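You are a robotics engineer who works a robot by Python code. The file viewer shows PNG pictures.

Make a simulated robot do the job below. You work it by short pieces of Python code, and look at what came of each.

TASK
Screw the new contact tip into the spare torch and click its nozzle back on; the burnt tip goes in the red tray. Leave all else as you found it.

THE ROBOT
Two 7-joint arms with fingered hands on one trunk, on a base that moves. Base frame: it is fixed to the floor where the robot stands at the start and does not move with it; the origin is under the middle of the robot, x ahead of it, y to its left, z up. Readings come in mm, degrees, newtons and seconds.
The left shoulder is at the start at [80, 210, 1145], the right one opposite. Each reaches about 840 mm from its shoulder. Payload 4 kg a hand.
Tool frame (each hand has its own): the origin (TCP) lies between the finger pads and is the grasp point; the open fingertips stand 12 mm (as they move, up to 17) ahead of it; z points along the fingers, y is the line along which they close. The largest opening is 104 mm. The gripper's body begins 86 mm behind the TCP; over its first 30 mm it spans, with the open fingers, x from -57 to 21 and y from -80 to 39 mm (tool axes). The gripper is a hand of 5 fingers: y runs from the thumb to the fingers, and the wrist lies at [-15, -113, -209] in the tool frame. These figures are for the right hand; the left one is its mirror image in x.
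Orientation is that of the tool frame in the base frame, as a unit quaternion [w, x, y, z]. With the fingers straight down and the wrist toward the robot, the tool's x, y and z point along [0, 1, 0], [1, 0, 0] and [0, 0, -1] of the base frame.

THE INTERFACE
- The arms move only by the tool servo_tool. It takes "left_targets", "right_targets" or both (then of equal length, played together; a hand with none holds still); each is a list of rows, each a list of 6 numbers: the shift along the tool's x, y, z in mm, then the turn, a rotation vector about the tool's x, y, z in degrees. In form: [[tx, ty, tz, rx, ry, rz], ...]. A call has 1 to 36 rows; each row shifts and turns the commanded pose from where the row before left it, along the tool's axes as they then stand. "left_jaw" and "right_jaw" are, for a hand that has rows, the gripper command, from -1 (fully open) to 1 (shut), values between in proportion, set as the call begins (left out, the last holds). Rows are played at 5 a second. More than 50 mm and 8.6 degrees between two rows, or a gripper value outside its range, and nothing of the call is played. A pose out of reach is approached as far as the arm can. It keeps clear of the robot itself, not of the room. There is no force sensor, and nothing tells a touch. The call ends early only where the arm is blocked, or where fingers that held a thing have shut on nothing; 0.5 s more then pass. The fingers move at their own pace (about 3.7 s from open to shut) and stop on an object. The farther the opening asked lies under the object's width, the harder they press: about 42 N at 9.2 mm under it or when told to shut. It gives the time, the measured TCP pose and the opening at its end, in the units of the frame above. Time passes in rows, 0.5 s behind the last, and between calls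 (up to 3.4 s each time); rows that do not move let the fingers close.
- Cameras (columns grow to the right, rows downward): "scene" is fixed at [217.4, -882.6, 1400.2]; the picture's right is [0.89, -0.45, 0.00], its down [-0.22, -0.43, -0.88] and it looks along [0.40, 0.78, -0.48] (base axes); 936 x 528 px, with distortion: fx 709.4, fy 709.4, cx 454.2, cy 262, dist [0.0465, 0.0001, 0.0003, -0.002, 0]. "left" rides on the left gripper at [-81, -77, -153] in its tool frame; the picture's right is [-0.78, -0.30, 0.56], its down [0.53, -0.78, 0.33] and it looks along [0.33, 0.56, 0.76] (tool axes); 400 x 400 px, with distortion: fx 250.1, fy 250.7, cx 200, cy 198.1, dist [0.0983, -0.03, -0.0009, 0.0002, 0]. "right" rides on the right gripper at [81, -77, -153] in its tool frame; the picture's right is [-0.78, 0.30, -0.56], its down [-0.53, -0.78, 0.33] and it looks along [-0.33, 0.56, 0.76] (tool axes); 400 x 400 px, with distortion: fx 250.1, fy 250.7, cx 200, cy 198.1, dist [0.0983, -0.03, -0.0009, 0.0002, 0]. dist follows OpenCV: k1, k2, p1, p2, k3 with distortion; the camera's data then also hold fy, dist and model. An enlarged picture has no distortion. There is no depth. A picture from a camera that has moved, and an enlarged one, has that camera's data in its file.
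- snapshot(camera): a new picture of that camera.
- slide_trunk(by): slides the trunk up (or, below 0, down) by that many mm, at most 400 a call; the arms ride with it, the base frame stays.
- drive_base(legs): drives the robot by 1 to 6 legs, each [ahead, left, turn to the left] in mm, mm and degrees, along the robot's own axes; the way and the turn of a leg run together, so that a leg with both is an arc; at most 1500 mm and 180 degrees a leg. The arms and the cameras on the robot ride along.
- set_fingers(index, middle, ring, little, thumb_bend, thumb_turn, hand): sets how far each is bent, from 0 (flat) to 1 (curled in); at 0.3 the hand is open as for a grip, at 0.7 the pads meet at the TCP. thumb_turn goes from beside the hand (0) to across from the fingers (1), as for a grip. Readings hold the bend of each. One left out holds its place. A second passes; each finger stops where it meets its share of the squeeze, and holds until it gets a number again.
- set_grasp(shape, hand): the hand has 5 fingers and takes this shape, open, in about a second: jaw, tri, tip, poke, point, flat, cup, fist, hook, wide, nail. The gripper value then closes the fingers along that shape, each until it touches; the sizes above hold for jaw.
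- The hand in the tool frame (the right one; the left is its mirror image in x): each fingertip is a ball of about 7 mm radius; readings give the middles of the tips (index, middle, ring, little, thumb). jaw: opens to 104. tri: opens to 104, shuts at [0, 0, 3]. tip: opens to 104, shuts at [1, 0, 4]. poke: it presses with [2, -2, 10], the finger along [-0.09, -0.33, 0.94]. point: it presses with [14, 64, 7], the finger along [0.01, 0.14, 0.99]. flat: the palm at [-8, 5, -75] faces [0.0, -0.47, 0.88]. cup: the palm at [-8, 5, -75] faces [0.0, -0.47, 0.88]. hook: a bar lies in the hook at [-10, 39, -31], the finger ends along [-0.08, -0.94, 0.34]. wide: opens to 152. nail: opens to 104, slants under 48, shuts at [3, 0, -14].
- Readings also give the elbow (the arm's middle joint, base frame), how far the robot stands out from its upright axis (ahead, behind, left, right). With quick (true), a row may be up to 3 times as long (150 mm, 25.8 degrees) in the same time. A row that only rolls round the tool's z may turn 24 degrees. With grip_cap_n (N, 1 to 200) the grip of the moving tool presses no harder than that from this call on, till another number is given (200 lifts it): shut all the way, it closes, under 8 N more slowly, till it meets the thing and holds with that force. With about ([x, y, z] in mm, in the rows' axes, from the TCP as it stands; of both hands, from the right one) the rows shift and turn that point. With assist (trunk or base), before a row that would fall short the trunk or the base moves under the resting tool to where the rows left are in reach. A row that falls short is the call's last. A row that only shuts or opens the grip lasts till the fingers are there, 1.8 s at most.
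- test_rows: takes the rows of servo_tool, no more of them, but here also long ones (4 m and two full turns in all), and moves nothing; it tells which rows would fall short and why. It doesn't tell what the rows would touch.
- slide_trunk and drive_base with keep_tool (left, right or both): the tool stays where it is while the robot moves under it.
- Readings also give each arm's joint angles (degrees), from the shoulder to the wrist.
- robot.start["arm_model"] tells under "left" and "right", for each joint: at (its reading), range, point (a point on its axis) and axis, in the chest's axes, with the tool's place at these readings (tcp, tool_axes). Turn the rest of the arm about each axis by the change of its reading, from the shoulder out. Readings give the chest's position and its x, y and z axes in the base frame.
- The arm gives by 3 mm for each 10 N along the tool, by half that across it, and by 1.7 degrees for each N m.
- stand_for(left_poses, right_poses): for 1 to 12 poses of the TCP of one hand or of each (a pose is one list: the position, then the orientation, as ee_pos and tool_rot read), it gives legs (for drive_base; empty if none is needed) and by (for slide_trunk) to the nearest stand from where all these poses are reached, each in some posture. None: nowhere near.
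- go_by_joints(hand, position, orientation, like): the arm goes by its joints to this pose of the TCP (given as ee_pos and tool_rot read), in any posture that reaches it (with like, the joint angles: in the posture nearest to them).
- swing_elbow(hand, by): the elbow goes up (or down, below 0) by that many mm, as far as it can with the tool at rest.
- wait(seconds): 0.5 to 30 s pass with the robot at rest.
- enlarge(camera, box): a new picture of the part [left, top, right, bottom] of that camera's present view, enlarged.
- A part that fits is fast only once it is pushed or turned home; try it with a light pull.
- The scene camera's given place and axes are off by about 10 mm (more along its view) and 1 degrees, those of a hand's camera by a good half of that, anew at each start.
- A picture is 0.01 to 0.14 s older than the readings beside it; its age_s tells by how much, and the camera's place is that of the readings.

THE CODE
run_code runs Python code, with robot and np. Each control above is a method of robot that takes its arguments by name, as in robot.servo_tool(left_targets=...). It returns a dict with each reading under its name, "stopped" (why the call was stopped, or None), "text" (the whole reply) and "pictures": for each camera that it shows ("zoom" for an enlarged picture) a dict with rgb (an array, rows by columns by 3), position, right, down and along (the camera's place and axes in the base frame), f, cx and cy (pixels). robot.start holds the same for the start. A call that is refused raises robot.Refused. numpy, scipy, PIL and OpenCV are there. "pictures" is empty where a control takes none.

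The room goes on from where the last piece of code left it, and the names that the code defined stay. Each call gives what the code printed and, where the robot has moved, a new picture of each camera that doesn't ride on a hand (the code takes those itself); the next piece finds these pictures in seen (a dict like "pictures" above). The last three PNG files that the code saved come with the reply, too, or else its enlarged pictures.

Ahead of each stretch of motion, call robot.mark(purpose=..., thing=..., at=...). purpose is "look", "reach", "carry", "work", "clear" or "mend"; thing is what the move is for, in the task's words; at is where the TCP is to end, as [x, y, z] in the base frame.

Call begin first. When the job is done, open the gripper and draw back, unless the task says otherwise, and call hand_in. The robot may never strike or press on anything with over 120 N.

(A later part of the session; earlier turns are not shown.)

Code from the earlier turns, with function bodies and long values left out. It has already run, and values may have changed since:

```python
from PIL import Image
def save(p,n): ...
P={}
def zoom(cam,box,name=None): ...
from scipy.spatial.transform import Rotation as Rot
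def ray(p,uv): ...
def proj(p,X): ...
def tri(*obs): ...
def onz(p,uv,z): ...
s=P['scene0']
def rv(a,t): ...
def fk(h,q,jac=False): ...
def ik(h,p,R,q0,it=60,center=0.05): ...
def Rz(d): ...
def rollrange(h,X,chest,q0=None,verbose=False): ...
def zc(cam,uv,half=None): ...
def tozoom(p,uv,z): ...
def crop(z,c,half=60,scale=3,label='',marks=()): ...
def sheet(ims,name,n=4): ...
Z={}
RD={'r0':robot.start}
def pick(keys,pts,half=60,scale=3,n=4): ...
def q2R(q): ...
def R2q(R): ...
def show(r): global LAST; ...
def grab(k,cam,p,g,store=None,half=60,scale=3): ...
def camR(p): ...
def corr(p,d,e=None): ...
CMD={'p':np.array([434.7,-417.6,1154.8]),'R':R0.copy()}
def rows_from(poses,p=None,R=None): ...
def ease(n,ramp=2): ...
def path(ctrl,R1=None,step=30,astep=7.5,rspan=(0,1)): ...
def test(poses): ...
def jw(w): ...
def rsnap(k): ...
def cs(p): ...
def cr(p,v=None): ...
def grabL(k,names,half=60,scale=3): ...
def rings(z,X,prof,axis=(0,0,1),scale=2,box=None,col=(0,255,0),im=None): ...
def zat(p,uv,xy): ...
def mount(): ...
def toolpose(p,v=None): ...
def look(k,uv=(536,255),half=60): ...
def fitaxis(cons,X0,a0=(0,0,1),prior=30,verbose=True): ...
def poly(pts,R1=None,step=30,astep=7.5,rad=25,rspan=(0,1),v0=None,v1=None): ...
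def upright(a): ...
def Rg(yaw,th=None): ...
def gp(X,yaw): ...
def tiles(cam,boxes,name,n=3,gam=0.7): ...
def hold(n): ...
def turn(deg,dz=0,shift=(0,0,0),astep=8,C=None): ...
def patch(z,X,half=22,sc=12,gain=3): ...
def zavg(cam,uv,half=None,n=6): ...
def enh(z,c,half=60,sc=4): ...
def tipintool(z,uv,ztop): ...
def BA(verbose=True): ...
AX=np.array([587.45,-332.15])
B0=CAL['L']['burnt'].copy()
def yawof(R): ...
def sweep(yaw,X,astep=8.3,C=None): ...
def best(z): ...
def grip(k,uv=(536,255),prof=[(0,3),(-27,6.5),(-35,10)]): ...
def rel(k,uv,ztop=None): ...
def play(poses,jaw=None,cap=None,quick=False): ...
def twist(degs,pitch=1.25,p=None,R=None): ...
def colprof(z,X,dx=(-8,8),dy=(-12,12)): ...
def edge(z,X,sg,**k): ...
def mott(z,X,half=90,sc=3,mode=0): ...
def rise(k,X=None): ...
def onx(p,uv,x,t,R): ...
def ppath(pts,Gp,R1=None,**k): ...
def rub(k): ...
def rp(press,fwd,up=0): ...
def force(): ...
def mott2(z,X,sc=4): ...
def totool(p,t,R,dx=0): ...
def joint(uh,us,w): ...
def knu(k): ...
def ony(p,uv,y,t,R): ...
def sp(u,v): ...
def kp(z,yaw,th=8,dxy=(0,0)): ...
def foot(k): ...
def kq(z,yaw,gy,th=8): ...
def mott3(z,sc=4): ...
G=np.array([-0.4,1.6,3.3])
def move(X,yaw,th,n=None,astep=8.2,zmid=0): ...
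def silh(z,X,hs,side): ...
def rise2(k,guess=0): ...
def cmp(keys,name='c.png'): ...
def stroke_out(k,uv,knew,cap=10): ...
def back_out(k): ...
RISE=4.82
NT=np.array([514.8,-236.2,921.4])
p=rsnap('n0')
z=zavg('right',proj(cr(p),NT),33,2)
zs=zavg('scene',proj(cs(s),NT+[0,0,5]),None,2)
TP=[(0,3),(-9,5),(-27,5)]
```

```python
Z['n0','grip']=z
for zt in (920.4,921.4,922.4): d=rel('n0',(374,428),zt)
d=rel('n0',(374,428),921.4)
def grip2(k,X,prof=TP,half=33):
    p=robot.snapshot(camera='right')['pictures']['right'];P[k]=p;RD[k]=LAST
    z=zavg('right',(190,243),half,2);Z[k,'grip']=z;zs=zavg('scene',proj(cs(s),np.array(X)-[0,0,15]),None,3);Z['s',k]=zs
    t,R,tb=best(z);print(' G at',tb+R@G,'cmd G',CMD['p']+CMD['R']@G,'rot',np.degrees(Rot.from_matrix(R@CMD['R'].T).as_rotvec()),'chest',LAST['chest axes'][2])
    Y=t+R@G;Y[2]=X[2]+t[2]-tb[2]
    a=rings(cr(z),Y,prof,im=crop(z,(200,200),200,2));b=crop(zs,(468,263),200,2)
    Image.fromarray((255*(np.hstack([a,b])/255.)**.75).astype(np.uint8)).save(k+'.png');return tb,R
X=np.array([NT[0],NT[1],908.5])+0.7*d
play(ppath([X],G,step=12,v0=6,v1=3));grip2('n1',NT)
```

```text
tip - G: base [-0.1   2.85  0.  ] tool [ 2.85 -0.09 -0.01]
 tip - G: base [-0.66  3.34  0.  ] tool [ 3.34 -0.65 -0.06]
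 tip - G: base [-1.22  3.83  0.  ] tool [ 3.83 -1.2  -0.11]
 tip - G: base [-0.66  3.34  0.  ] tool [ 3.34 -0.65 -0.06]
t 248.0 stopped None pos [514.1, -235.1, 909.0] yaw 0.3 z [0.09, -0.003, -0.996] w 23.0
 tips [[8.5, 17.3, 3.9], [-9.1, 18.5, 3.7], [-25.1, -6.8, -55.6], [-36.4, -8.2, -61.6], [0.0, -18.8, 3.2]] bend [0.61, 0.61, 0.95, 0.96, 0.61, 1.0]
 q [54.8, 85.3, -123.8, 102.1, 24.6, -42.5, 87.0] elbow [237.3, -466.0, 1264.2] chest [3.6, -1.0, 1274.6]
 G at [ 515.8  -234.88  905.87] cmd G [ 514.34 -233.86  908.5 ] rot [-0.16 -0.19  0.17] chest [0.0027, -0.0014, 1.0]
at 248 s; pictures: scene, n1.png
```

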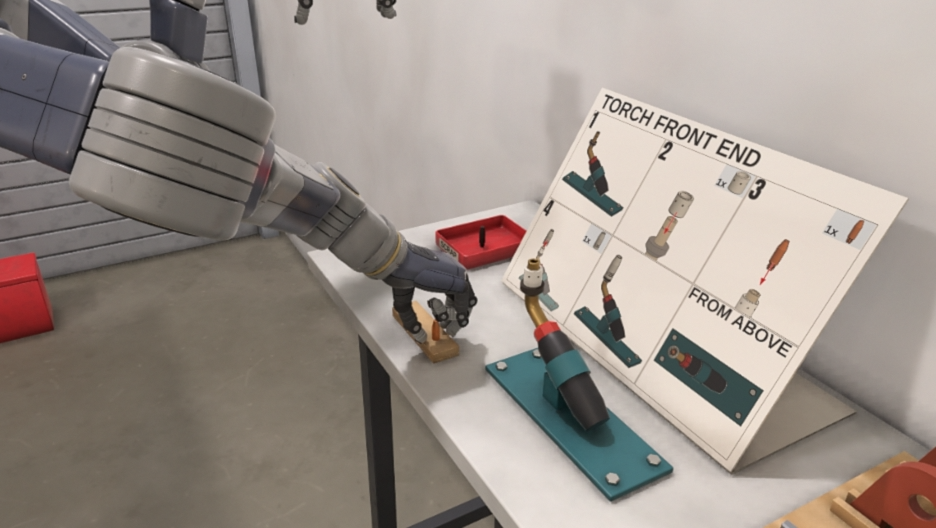

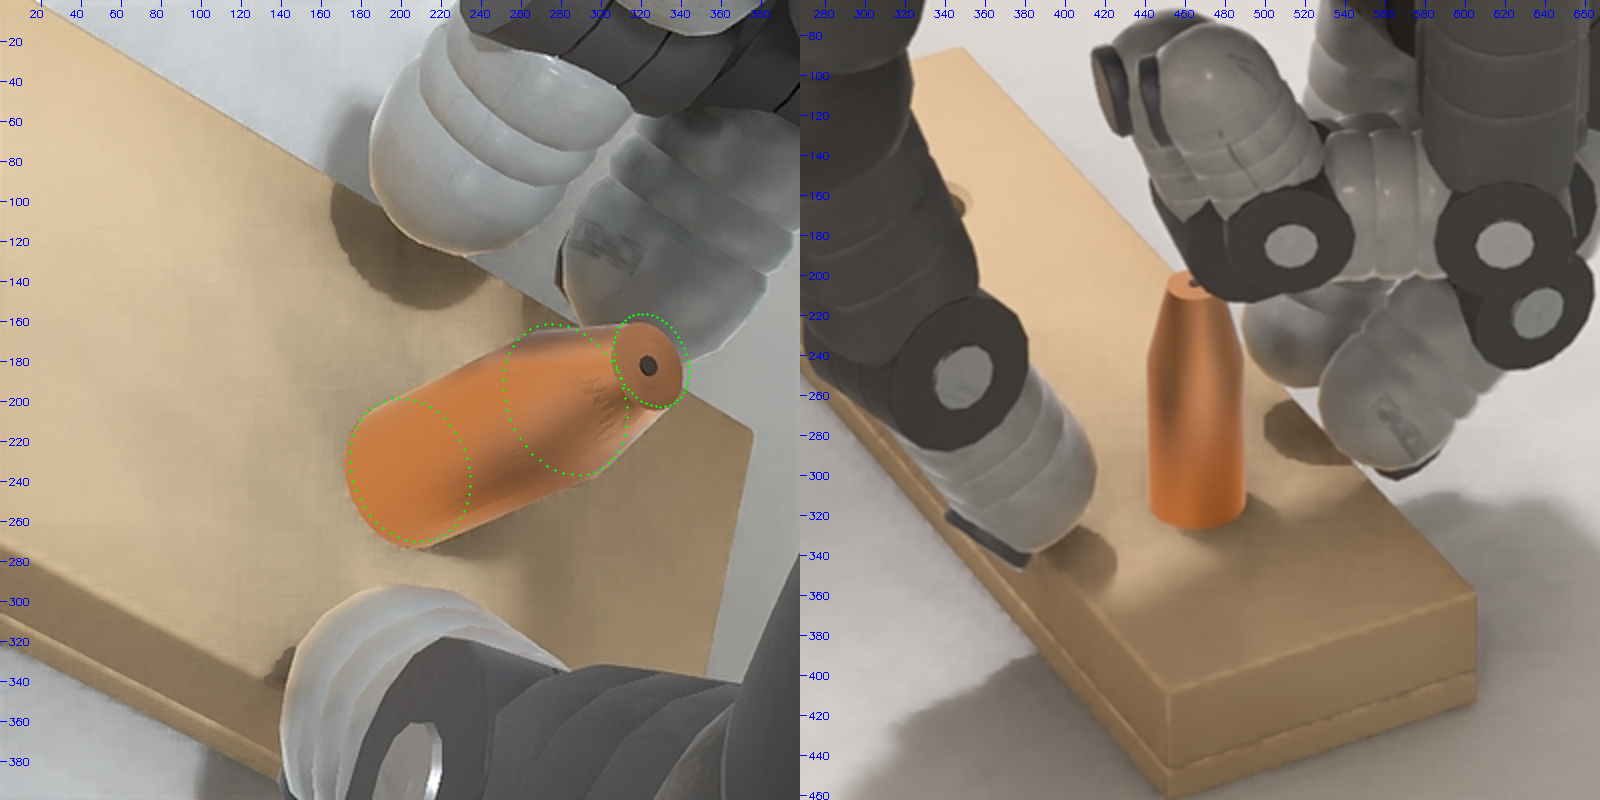

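```python
play(hold(7),jaw=1,cap=4);grip2('n2',NT)
```

```text
t 250.4 stopped None pos [514.8, -236.2, 907.9] yaw 0.1 z [0.09, -0.003, -0.996] w 2.3
 tips [[9.3, 4.1, 4.3], [-8.3, 7.0, 2.9], [-25.4, -5.9, -60.7], [-36.6, -7.0, -65.9], [-0.3, -10.6, 2.7]] bend [0.7, 0.7, 0.99, 0.99, 0.67, 1.0]
 q [54.7, 85.2, -123.7, 102.1, 24.6, -42.6, 87.0] elbow [237.9, -465.9, 1262.0] chest [3.5, -1.0, 1274.6]
 G at [ 515.42 -235.9   904.61] cmd G [ 514.34 -233.86  908.5 ] rot [-0.16 -0.06  0.08] chest [0.0026, -0.0014, 1.0]
at 250 s; pictures: scene, n2.png
```

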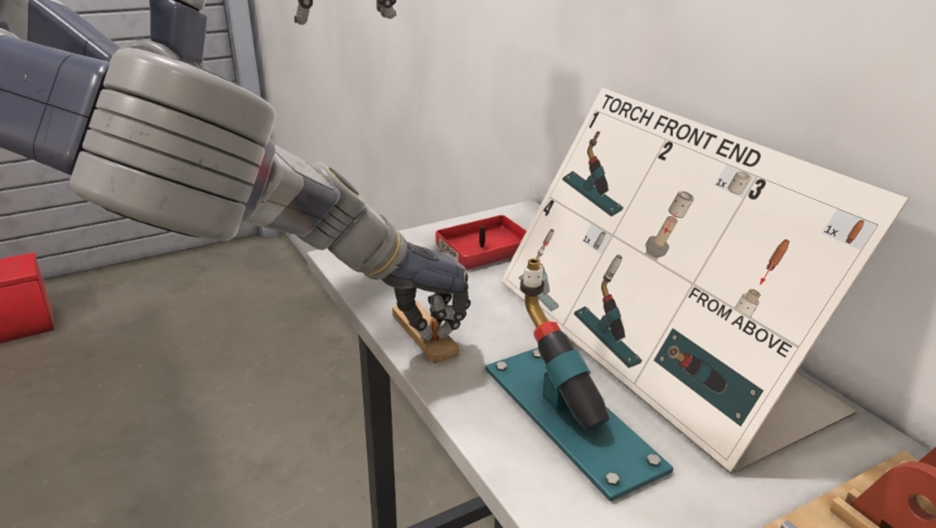

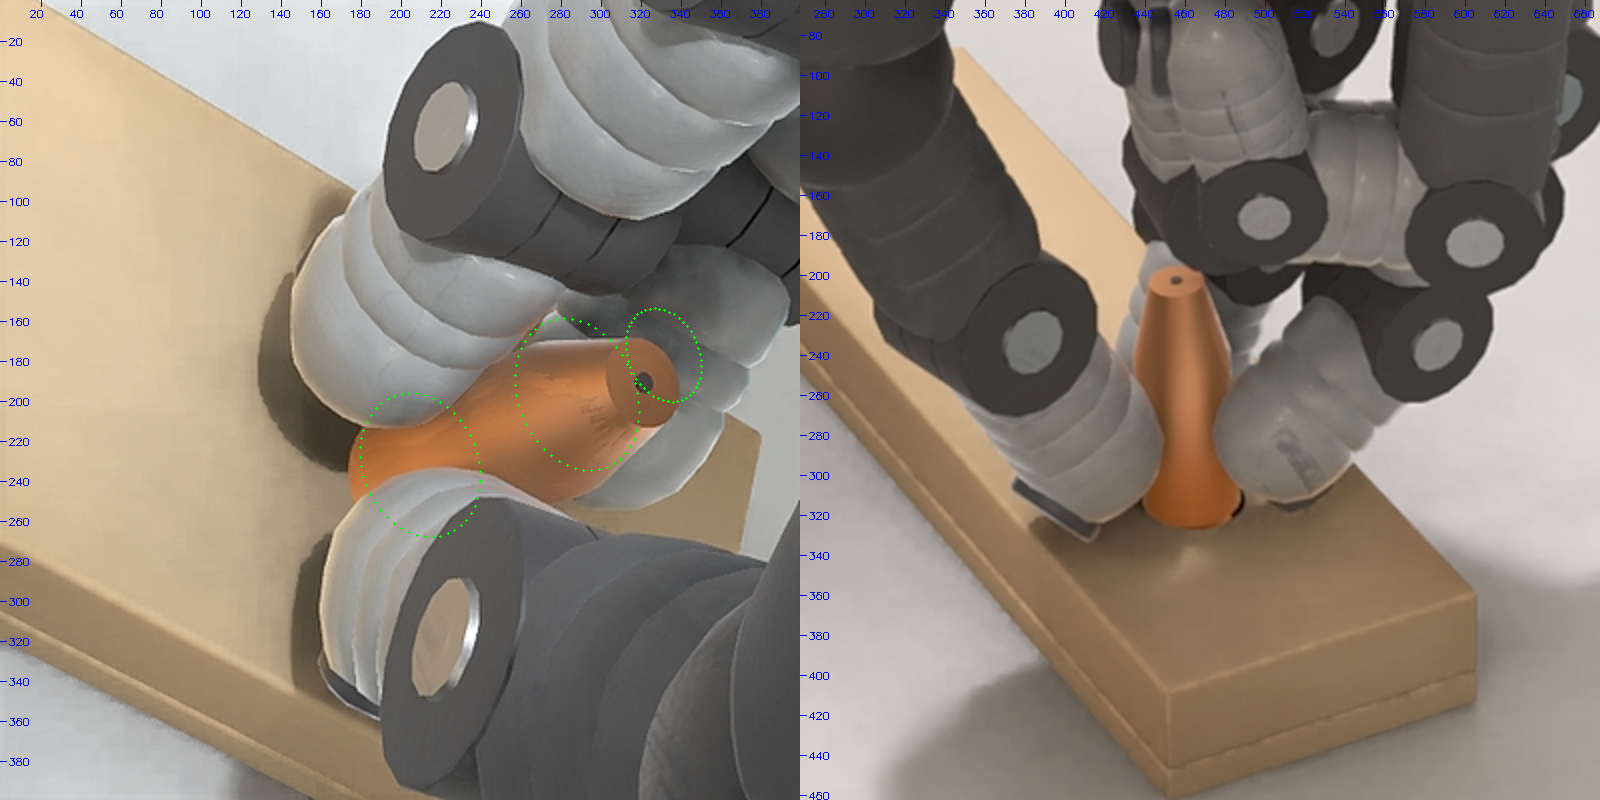

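```python
X0=CMD['p']+CMD['R']@G
robot.mark(purpose='carry',thing='new contact tip',at=gp([*AX,1050],0)[0].tolist())
ps=[(CMD['p']+[0,0,h],CMD['R']) for h in (4,10,18)]
p0=CMD['p'].copy();CMD['p']=ps[-1][0]
ps+=ppath([[X0[0]+12,X0[1]-14,1085],[AX[0],AX[1],1085],[AX[0],AX[1],1062]],G,Rg(0),step=28,rad=[55,18],v0=10,v1=4);CMD['p']=p0
print(len(ps));play(ps);grip2('n3',[*AX,1060]);cmp(['u23','u24','n3'])
```

```text
16
t 254.1 stopped None pos [585.5, -334.2, 1063.3] yaw 0.3 z [0.09, -0.003, -0.996] w 1.1
 tips [[9.3, 4.1, 4.3], [-8.9, 8.1, 4.1], [-24.9, -5.7, -61.7], [-36.6, -7.6, -67.7], [-0.5, -9.5, 2.3]] bend [0.7, 0.7, 1.0, 1.0, 0.68, 1.0]
 q [64.1, 95.8, -98.2, 89.6, 72.6, -44.7, 35.3] elbow [190.0, -490.0, 1308.1] chest [3.5, -1.3, 1274.2]
 G at [ 588.13 -334.58 1060.18] cmd G [ 587.45 -332.15 1062.  ] rot [-0.2  -0.18  0.16] chest [0.0026, -0.0016, 1.0]
at 254 s; pictures: scene, n3.png, c.png
```

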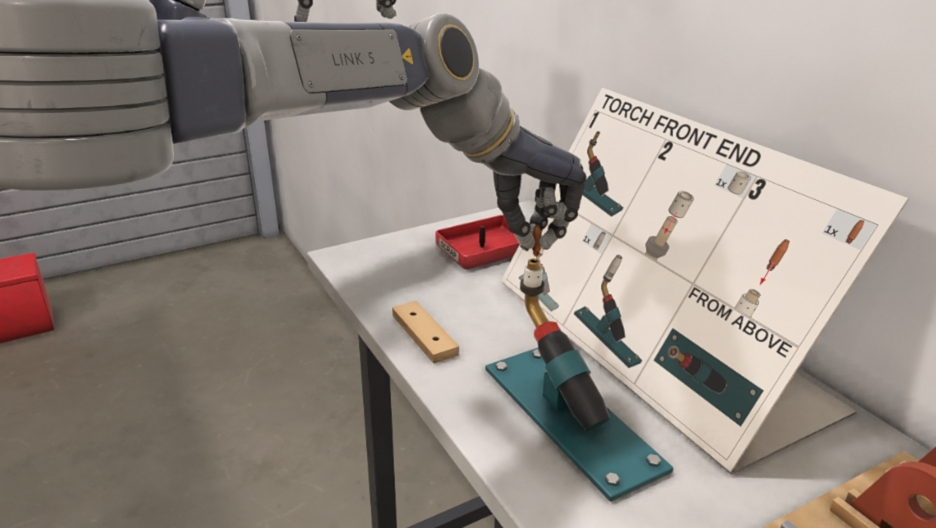

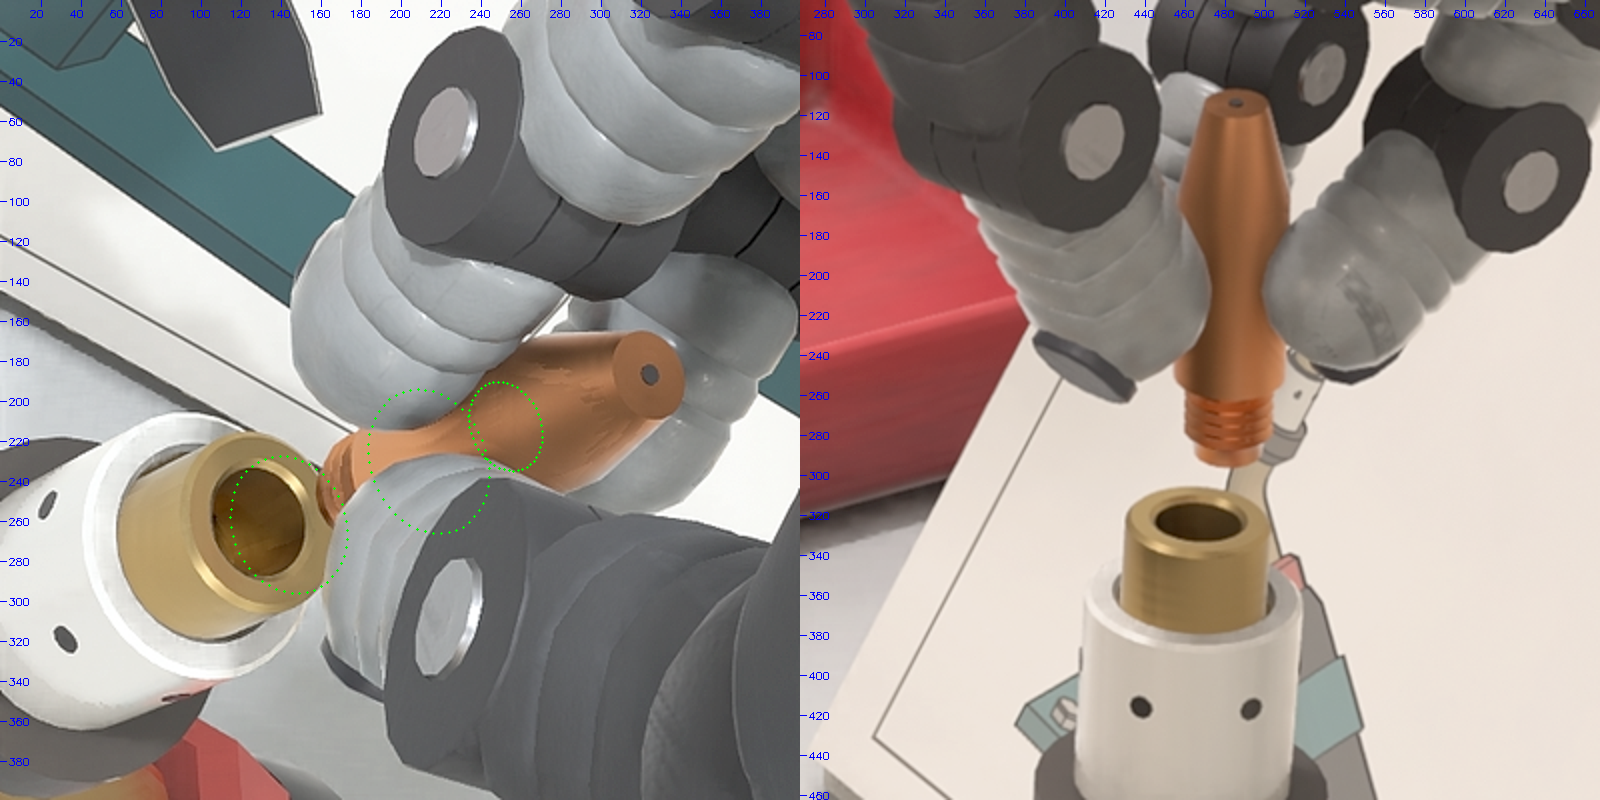

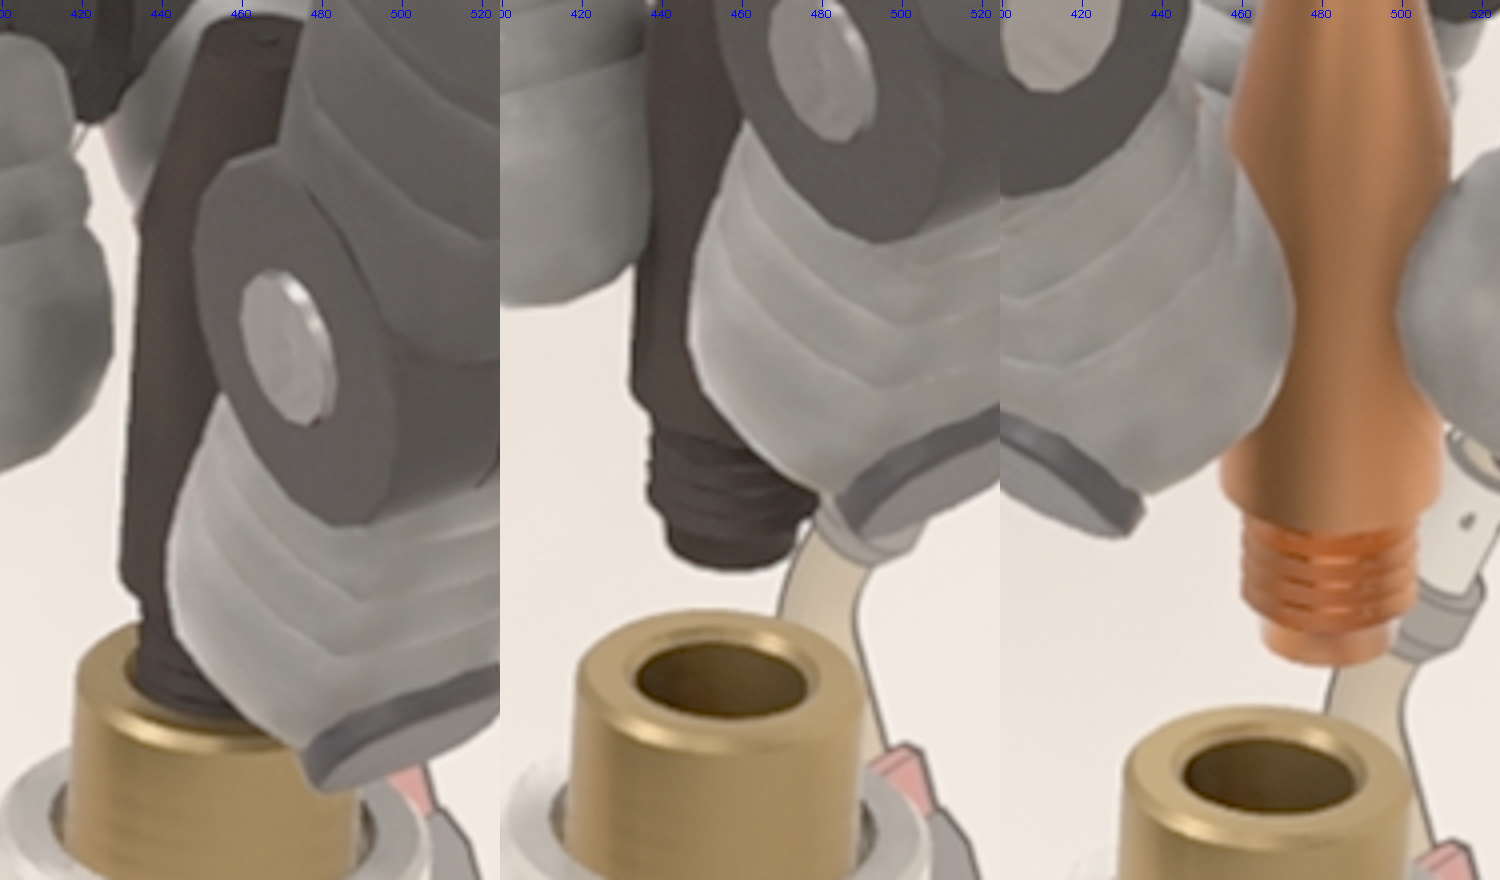

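```python
def h2(u,v): return ((u+.5)/2-.5,(v+.5)/2-.5)
def s2(u,v): return ((u-800+.5)/2-.5+268,(v+.5)/2-.5+63)
zr=cr(Z['n3','grip']);zs=cs(Z['s','n3'])
H,e=tri((zr,h2(262,520)),(zs,s2(1198,519)));print('hole',H,e)
o,dd=ray(zr,h2(262,520));Hs=zat(zs,s2(1198,519),AX);print('hole by scene',Hs)
off=Hs-(o+dd*((Hs-o)@dd));print(off)
zr2=dict(zr);zr2['position']=zr['position']+off
print('top',tri((zr2,h2(649,375)),(zs,s2(1236,103))))
X,a=fitaxis([('pt',zr2,h2(649,375),0),('pt',zs,s2(1236,103),0),('mid',zs,(482,287.5)),('mid',zs,(482.3,250)),('ring',zr2,h2(317,490),-33,4),('ring',zr2,h2(325,455),-33,4),('ring',zr2,h2(345,435),-27,5),('ring',zr2,h2(560,333),-9,5),('ring',zr2,h2(585,483),-9,5)],np.array([*AX,1075.]))
TPF=[(0,3),(-9,5),(-27,5),(-33,4),(-35.5,3.2)]
Image.fromarray(np.hstack([rings(zr2,X,TPF,a),rings(zs,X,TPF,a,box=(268,63,668,463))])).save('c.png')
print('bottom',X-35.5*a,'to hole',Hs-(X-35.5*a))
```

```text
hole [ 587.65 -332.15 1033.3 ] [0.22, 0.22]
hole by scene [ 587.44 -332.14 1033.21]
[-0.39  0.05 -0.23]
top (array([ 587.07, -334.27, 1076.1 ]), [0.03, 0.03])
X [ 587.08 -334.22 1076.03] tilt x,y deg [-2.73 -0.04] sd [0.13 0.13 0.14 0.41 0.42] res [-0.05  0.   -0.04  0.04 -0.05 -0.04 -0.07  0.03 -0.02 -0.24  0.39 -0.07 -0.01]
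bottom [ 588.77 -334.19 1040.57] to hole [-1.34  2.05 -7.36]
at 254 s; pictures: c.png
```

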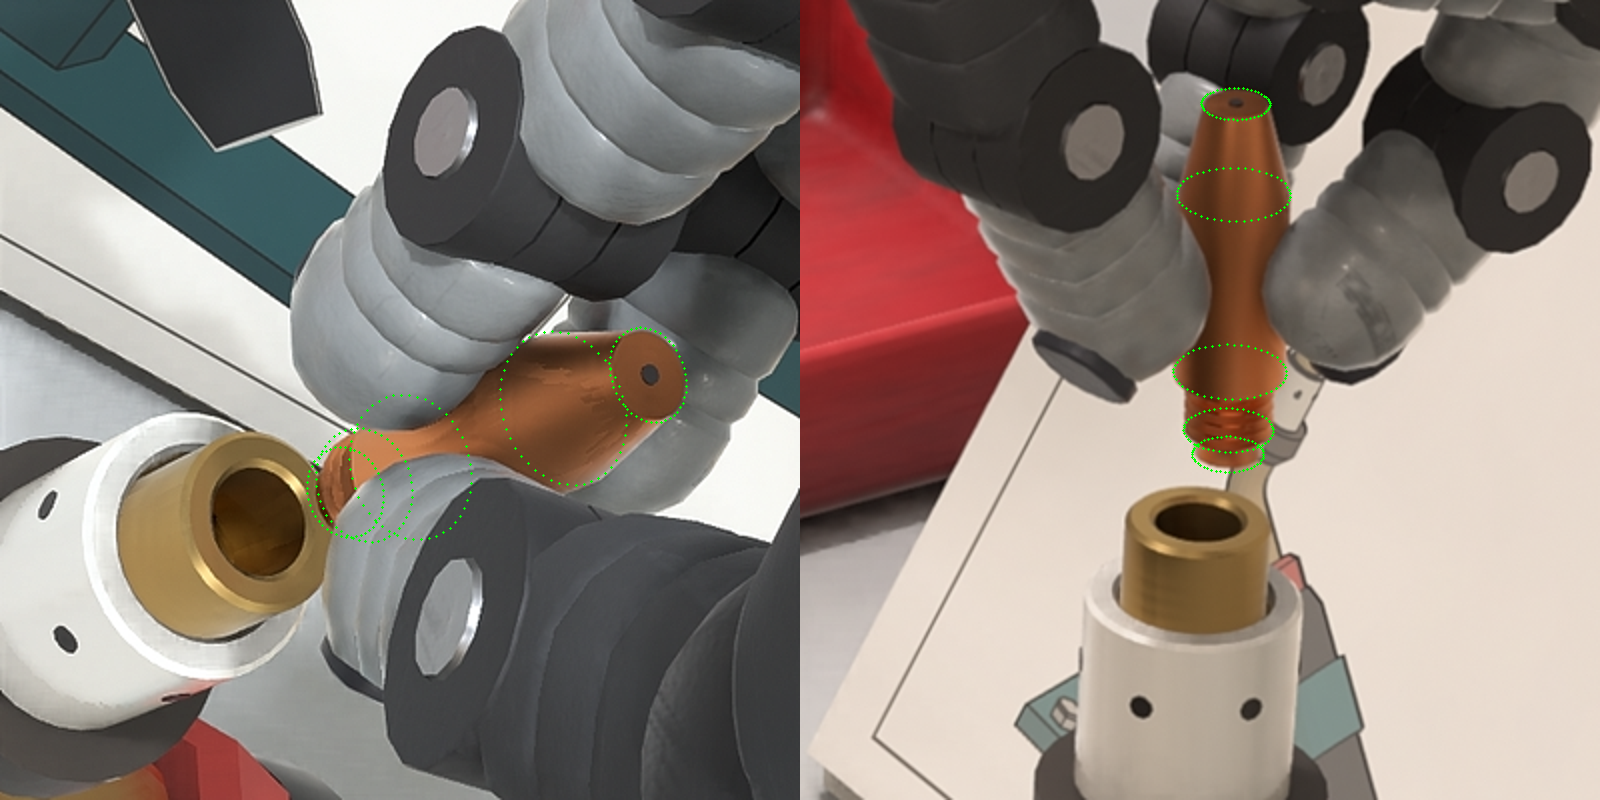

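```python
Bt=X-35*a;U=upright(a);p0=CMD['p'].copy();R_=CMD['R'].copy();w=Rot.from_matrix(U).as_rotvec()
sh=np.array([-1.3,2.05,-6.0]);Bc=Bt+(p0+R_@G-np.array([588.1,-334.5,1060.2]))
ps=[(Bc+Rot.from_rotvec(w*u).as_matrix()@(p0-Bc)+sh*[min(1,1.5*u),min(1,1.5*u),u],Rot.from_rotvec(w*u).as_matrix()@R_) for u in (.35,.75,1)]
play(ps);grip2('n4',[*AX,1060])
```

```text
t 254.8 stopped None pos [586.4, -331.8, 1058.1] yaw 0.2 z [0.044, -0.004, -0.999] w 1.1
 tips [[9.3, 4.1, 4.3], [-8.9, 8.1, 4.1], [-24.9, -5.7, -61.7], [-36.6, -7.6, -67.7], [-0.5, -9.5, 2.3]] bend [0.7, 0.7, 1.0, 1.0, 0.68, 1.0]
 q [62.7, 95.8, -98.3, 87.9, 75.1, -46.8, 33.6] elbow [197.4, -482.7, 1309.7] chest [3.9, -1.3, 1274.2]
 G at [ 587.85 -332.33 1054.3 ] cmd G [ 587.06 -330.09 1056.01] rot [-0.18 -0.25  0.16] chest [0.0029, -0.0016, 1.0]
at 255 s; pictures: scene, n4.png
```

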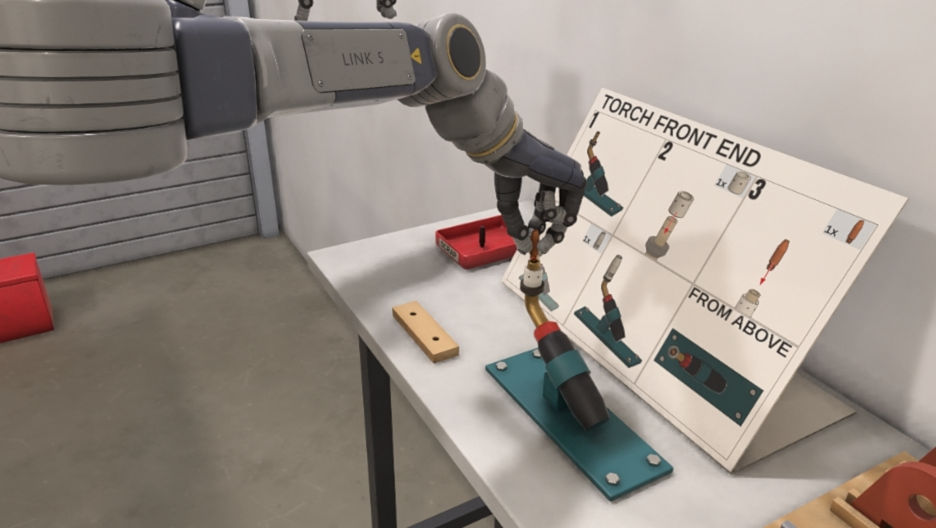

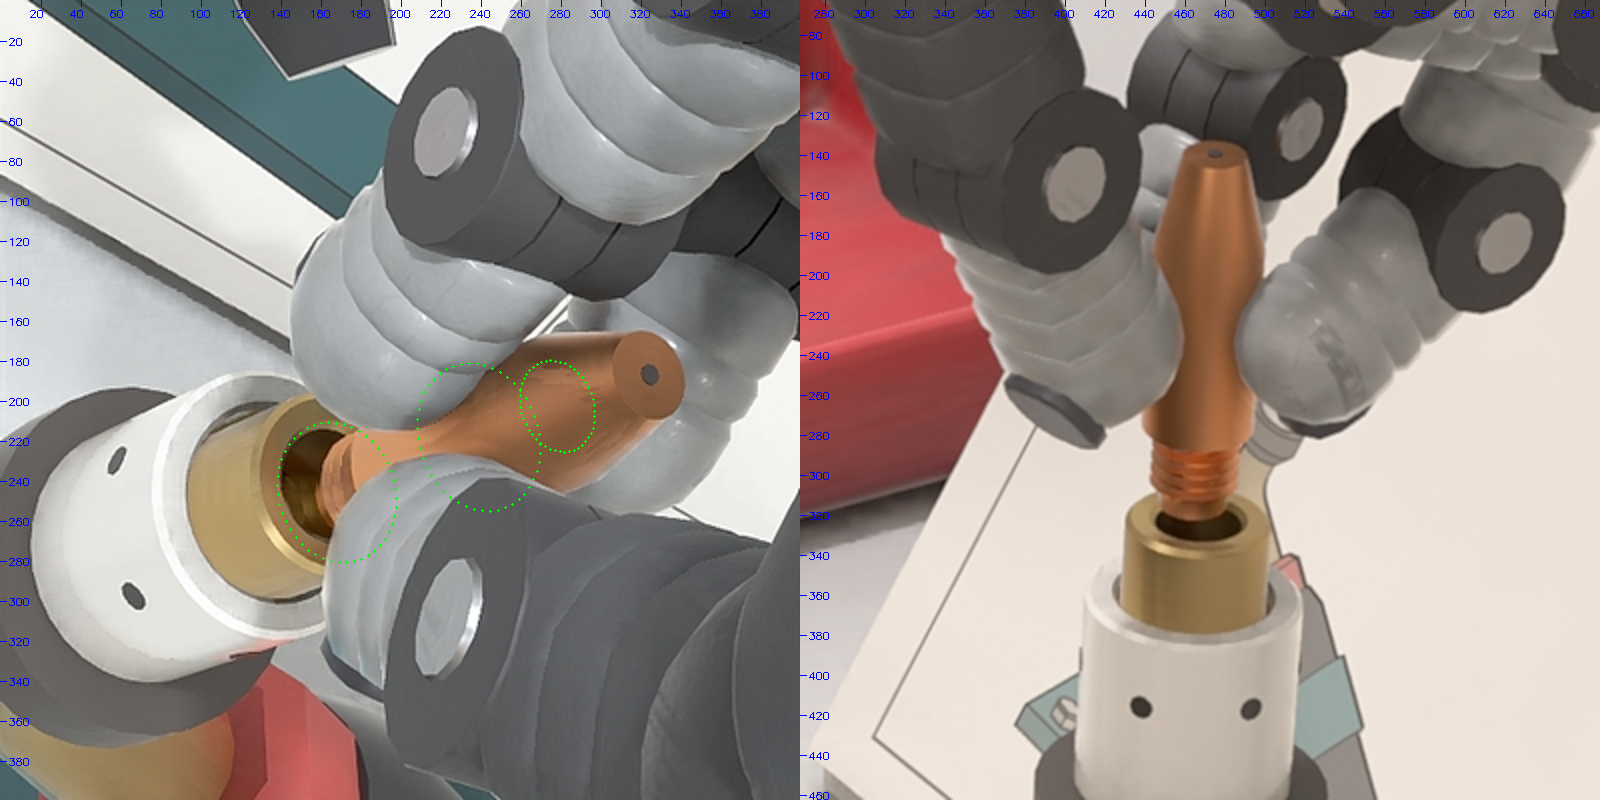

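```python
p0=CMD['p'].copy()
play([(p0+[0,0,-h],CMD['R']) for h in (2,4,5.8)]);grip2('n5',[*AX,1060])
def topz(k,u,v):
    zs=cs(Z['s',k]);T=zat(zs,s2(u,v),AX);print('top',T,'rise',round(T[2]-B0[2],2),'side',round((T-B0)@np.array([.83,-.56,0]),2));return T[2]-B0[2]
```

```text
t 255.7 stopped None pos [587.2, -332.3, 1052.2] yaw 0.2 z [0.047, -0.004, -0.999] w 1.0
 tips [[9.3, 4.1, 4.3], [-8.9, 8.1, 4.1], [-24.9, -5.7, -61.7], [-36.6, -7.6, -67.7], [-0.5, -9.5, 2.3]] bend [0.7, 0.7, 1.0, 1.0, 0.68, 1.0]
 q [62.6, 95.1, -98.8, 87.9, 74.0, -46.3, 34.1] elbow [197.4, -483.6, 1304.5] chest [3.7, -1.1, 1274.3]
 G at [ 588.89 -332.36 1049.02] cmd G [ 587.06 -330.09 1050.21] rot [-0.14 -0.38  0.11] chest [0.0028, -0.0015, 1.0]
at 256 s; pictures: scene, n5.png
```

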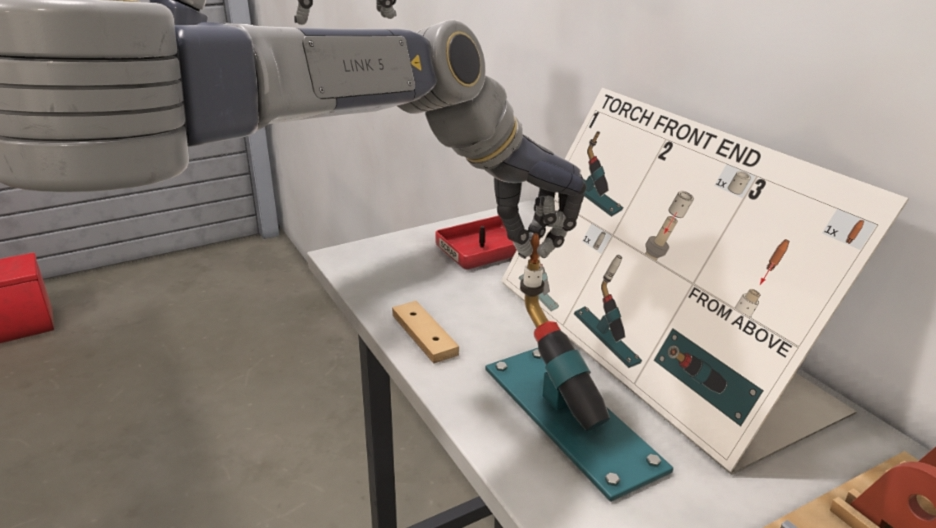

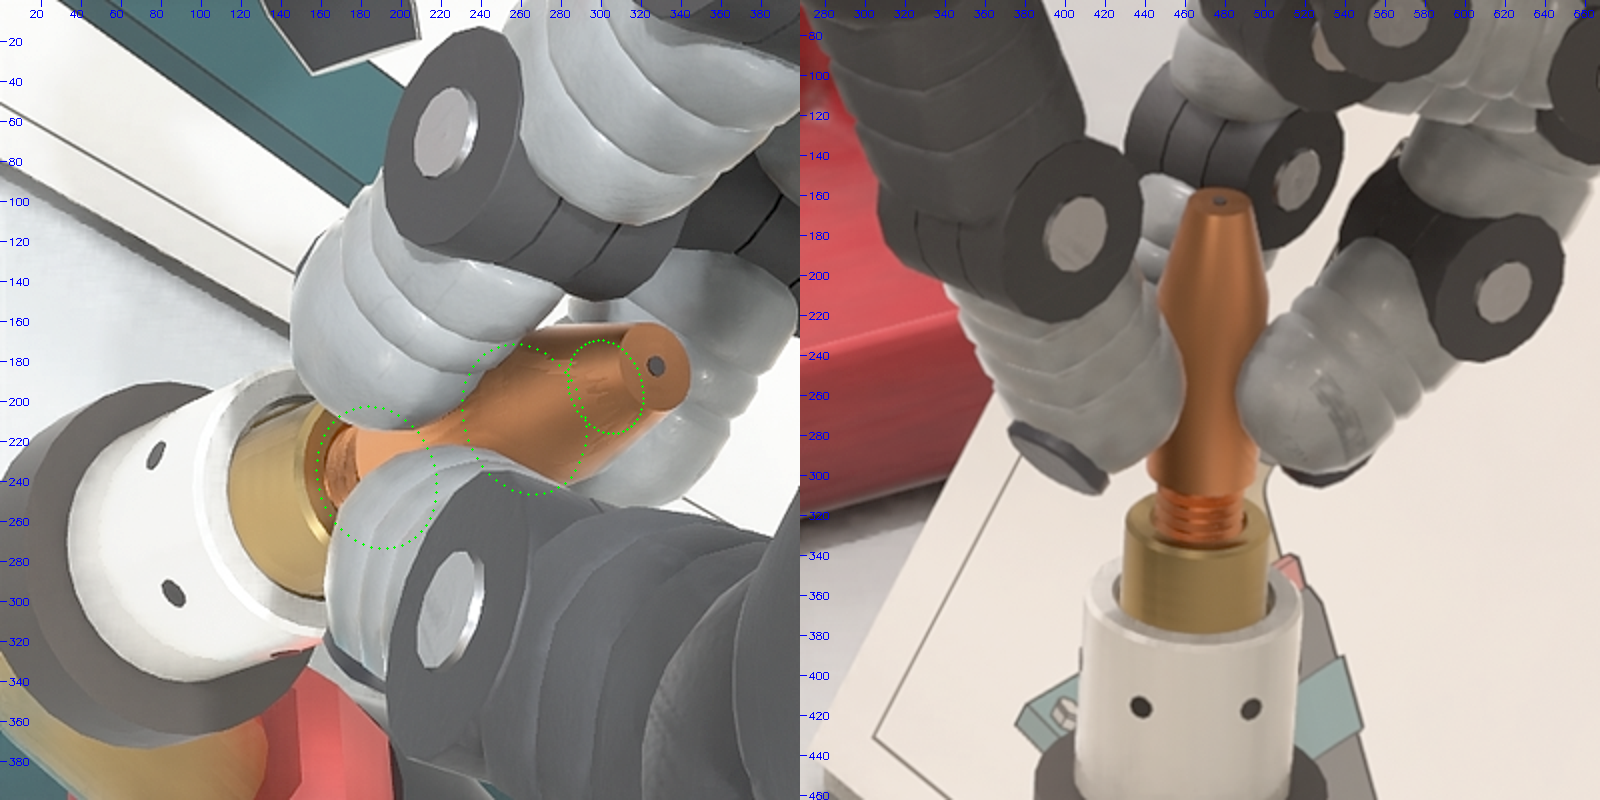

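```python
topz('n5',1219,201)
C=CMD['p']+CMD['R']@np.array([-0.6,0.9,3.3]);C[2]=0
ps=turn(-95,-0.8,shift=(-0.5,-1.5,0),C=C)
ps=[(p+np.array([-0.5,0.3,0])*min(1,(i+1)/2)*(1-i/len(ps)),R) for i,(p,R) in enumerate(ps)]
test(ps)
robot.mark(purpose='work',thing='new contact tip',at=ps[-1][0].tolist())
play(ps);grip2('n6',[*AX,1065])
```

```text
top [ 587.45 -332.15 1065.45] rise 5.04 side -0.04
every row is in reach
right fingertips at the last pose, as now bent (base frame): [[595.0, -338.0, 1047.0], [577.0, -339.0, 1047.0], [563.0, -322.0, 1112.0], [552.0, -320.0, 1118.0], [588.0, -323.0, 1047.0]]
t 258.7 stopped None pos [589.0, -332.1, 1051.6] yaw -95.4 z [0.0, -0.042, -0.999] w 2.2
 tips [[8.9, 2.3, 3.0], [-9.8, 6.6, 4.3], [-24.9, -5.7, -61.7], [-36.6, -7.6, -67.7], [0.3, -11.0, 1.9]] bend [0.71, 0.7, 1.0, 1.0, 0.67, 1.0]
 q [29.0, 94.1, -101.0, 60.0, 66.3, -104.9, 123.2] elbow [331.3, -374.8, 1299.0] chest [4.1, -0.7, 1273.9]
 G at [ 587.21 -333.37 1047.96] cmd G [ 585.96 -332.48 1049.41] rot [-0.23 -0.36 -0.48] chest [0.0039, -0.0006, 1.0]
at 259 s; pictures: scene, n6.png
```

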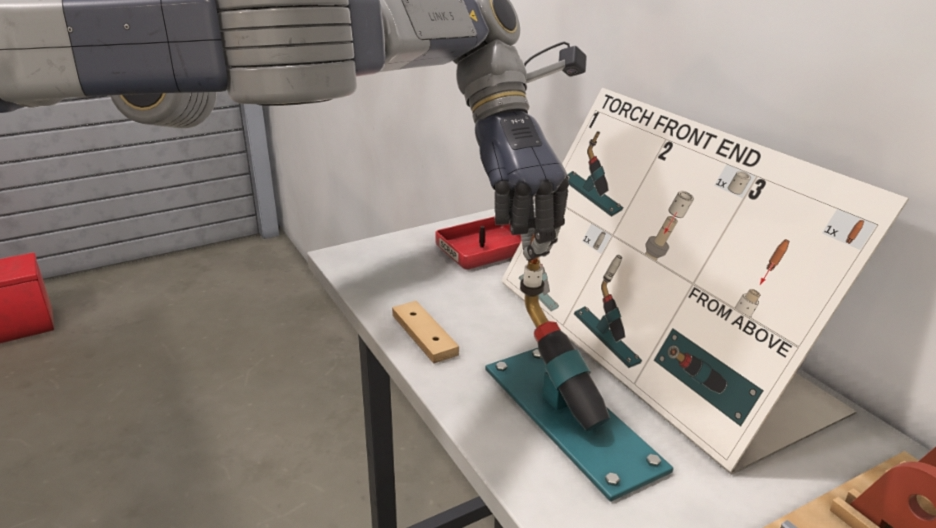

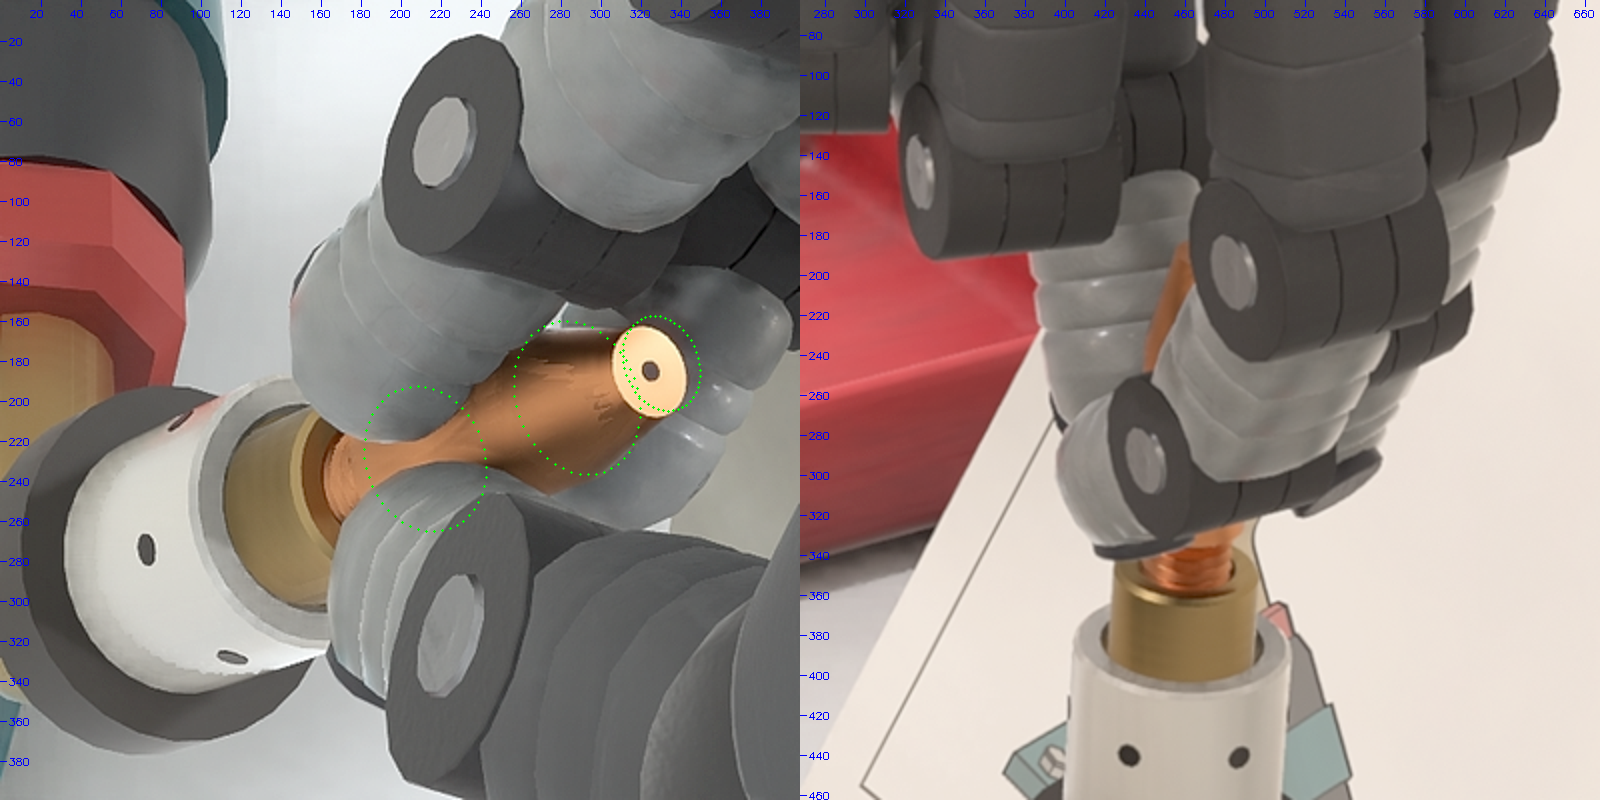

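```python
CA=np.array([586.9,-331.2]);CB=np.array([586.7,-332.0])
def move(X,yaw,th,n=None,astep=8.2,zmid=0):
    "G to X while yaw and tilt change evenly"
    X0=CMD['p']+CMD['R']@G;R_=CMD['R'];y0=np.degrees(np.arctan2(-R_[0,0],R_[1,0]))
    A=Rz(-y0)@R_;w=Rot.from_matrix(Rg(0,th)@A.T).as_rotvec();tot=np.hypot(yaw-y0,np.degrees(np.linalg.norm(w)))
    if n is None:
        for n in range(1,37):
            m=np.diff(np.r_[0,ease(n,1)]).max()
            if m*tot<=astep and m*np.linalg.norm(np.array(X)-X0)<25:break
    out=[]
    for u in ease(n,1):
        Ru=Rz(y0+u*(yaw-y0))@Rot.from_rotvec(w*u).as_matrix()@A
        out.append((X0+u*(np.array(X)-X0)+[0,0,zmid*4*u*(1-u)]-Ru@G,Ru))
    return out
def back_in(k):
    robot.mark(purpose='work',thing='new contact tip',at=gp([*CA,1046+RISE],80)[0].tolist())
    play(hold(2)+move([*CA,1046+RISE],80,-5),jaw=jw(20),cap=8);grip(k)
RISE=4.8;back_in('i0')
```

```text
t 264.8 stopped None pos [587.7, -336.1, 1052.5] yaw 80.1 z [0.019, 0.085, -0.996] w 19.0
 tips [[8.4, 16.6, 3.7], [-9.1, 17.3, 3.6], [-24.4, -7.2, -55.6], [-36.2, -7.8, -60.6], [-0.2, -18.1, 3.0]] bend [0.62, 0.62, 0.95, 0.96, 0.63, 1.0]
 q [44.8, 83.9, -78.4, 36.3, 119.0, -90.8, -88.6] elbow [277.7, -434.7, 1239.8] chest [4.1, -1.8, 1274.9]
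 G at [ 587.76 -333.82 1049.58] cmd G [ 586.9 -331.2 1050.8] rot [ 0.01 -0.11 -0.05] chest [0.003, -0.0016, 1.0]
at 265 s; pictures: scene, i0.png
```

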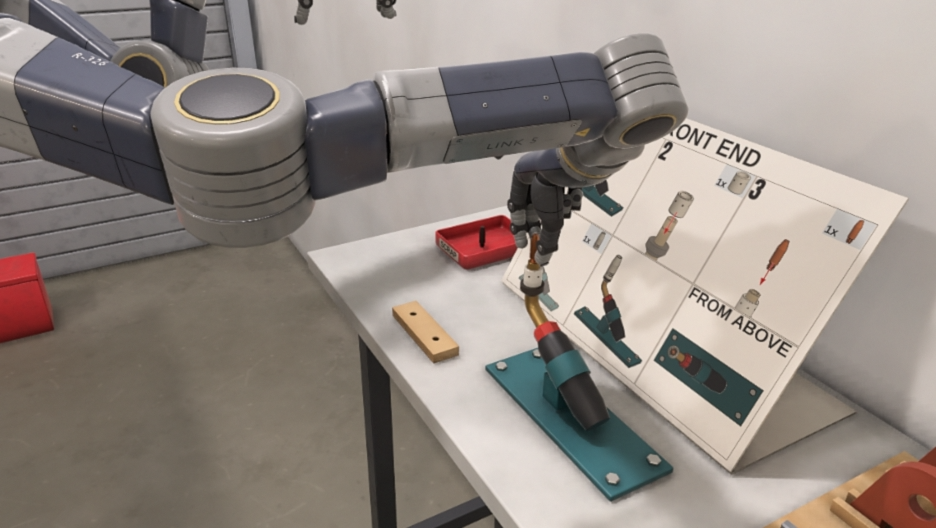

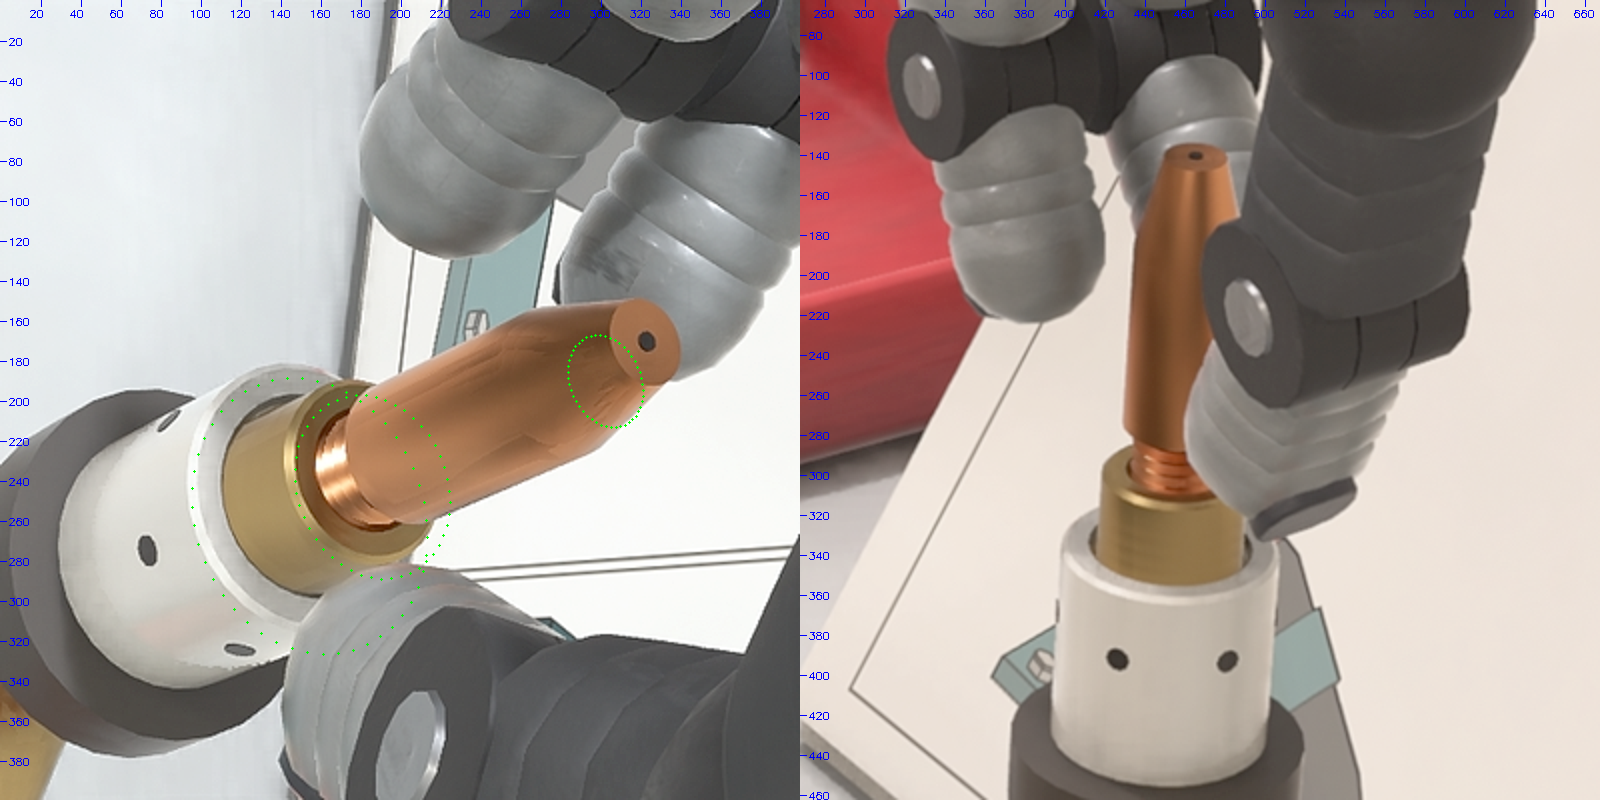

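```python
from scipy import ndimage as ndi
def dot(z,uv,win=8,sig=(2.0,3.0),rad=6):
    g=z['rgb'][...,0].astype(float)
    L=ndi.gaussian_filter(g,(sig[0]*2,sig[1]*2))-ndi.gaussian_filter(g,(sig[0]*.7,sig[1]*.7))
    ring=ndi.gaussian_filter(z['rgb'][...,0].astype(float)-z['rgb'][...,2],(sig[0]*2,sig[1]*2))
    u,v=int(round(uv[0])),int(round(uv[1]));W=(L*(ring>35))[v-win:v+win+1,u-win:u+win+1]
    j,i=np.unravel_index(W.argmax(),W.shape);u,v=u-win+i,v-win+j
    rv_=int(rad*sig[0]/sig[1]);pt=g[v-rv_:v+rv_+1,u-rad:u+rad+1];w=np.clip(np.median(pt)-15-pt,0,None)
    c=ndi.center_of_mass(w);return u-rad+c[1],v-rv_+c[0]
def rise3(k,guess):
    zs=cs(Z['s',k]);uv=dot(zs,proj(zs,B0+[0,0,guess]),win=4);T=zat(zs,uv,AX)
    print(k,'bore at',np.round(uv,1),'rise',round(T[2]-B0[2],2),'side',round((T-B0)@np.array([.83,-.56,0]),2));return T[2]-B0[2]
rise3('n5',5);rise3('i0',4.8)
print(dot(Z['i0','grip'],(325,175),win=16,sig=(4,4),rad=9))
```

```text
n5 bore at [477.6 163.5] rise 5.01 side 0.02
i0 bore at [465.2 140.5] rise 4.81 side -0.08
(np.float64(322.9456394211967), np.float64(170.40301134141572))
at 265 s; pictures: none, as the robot has not moved
```

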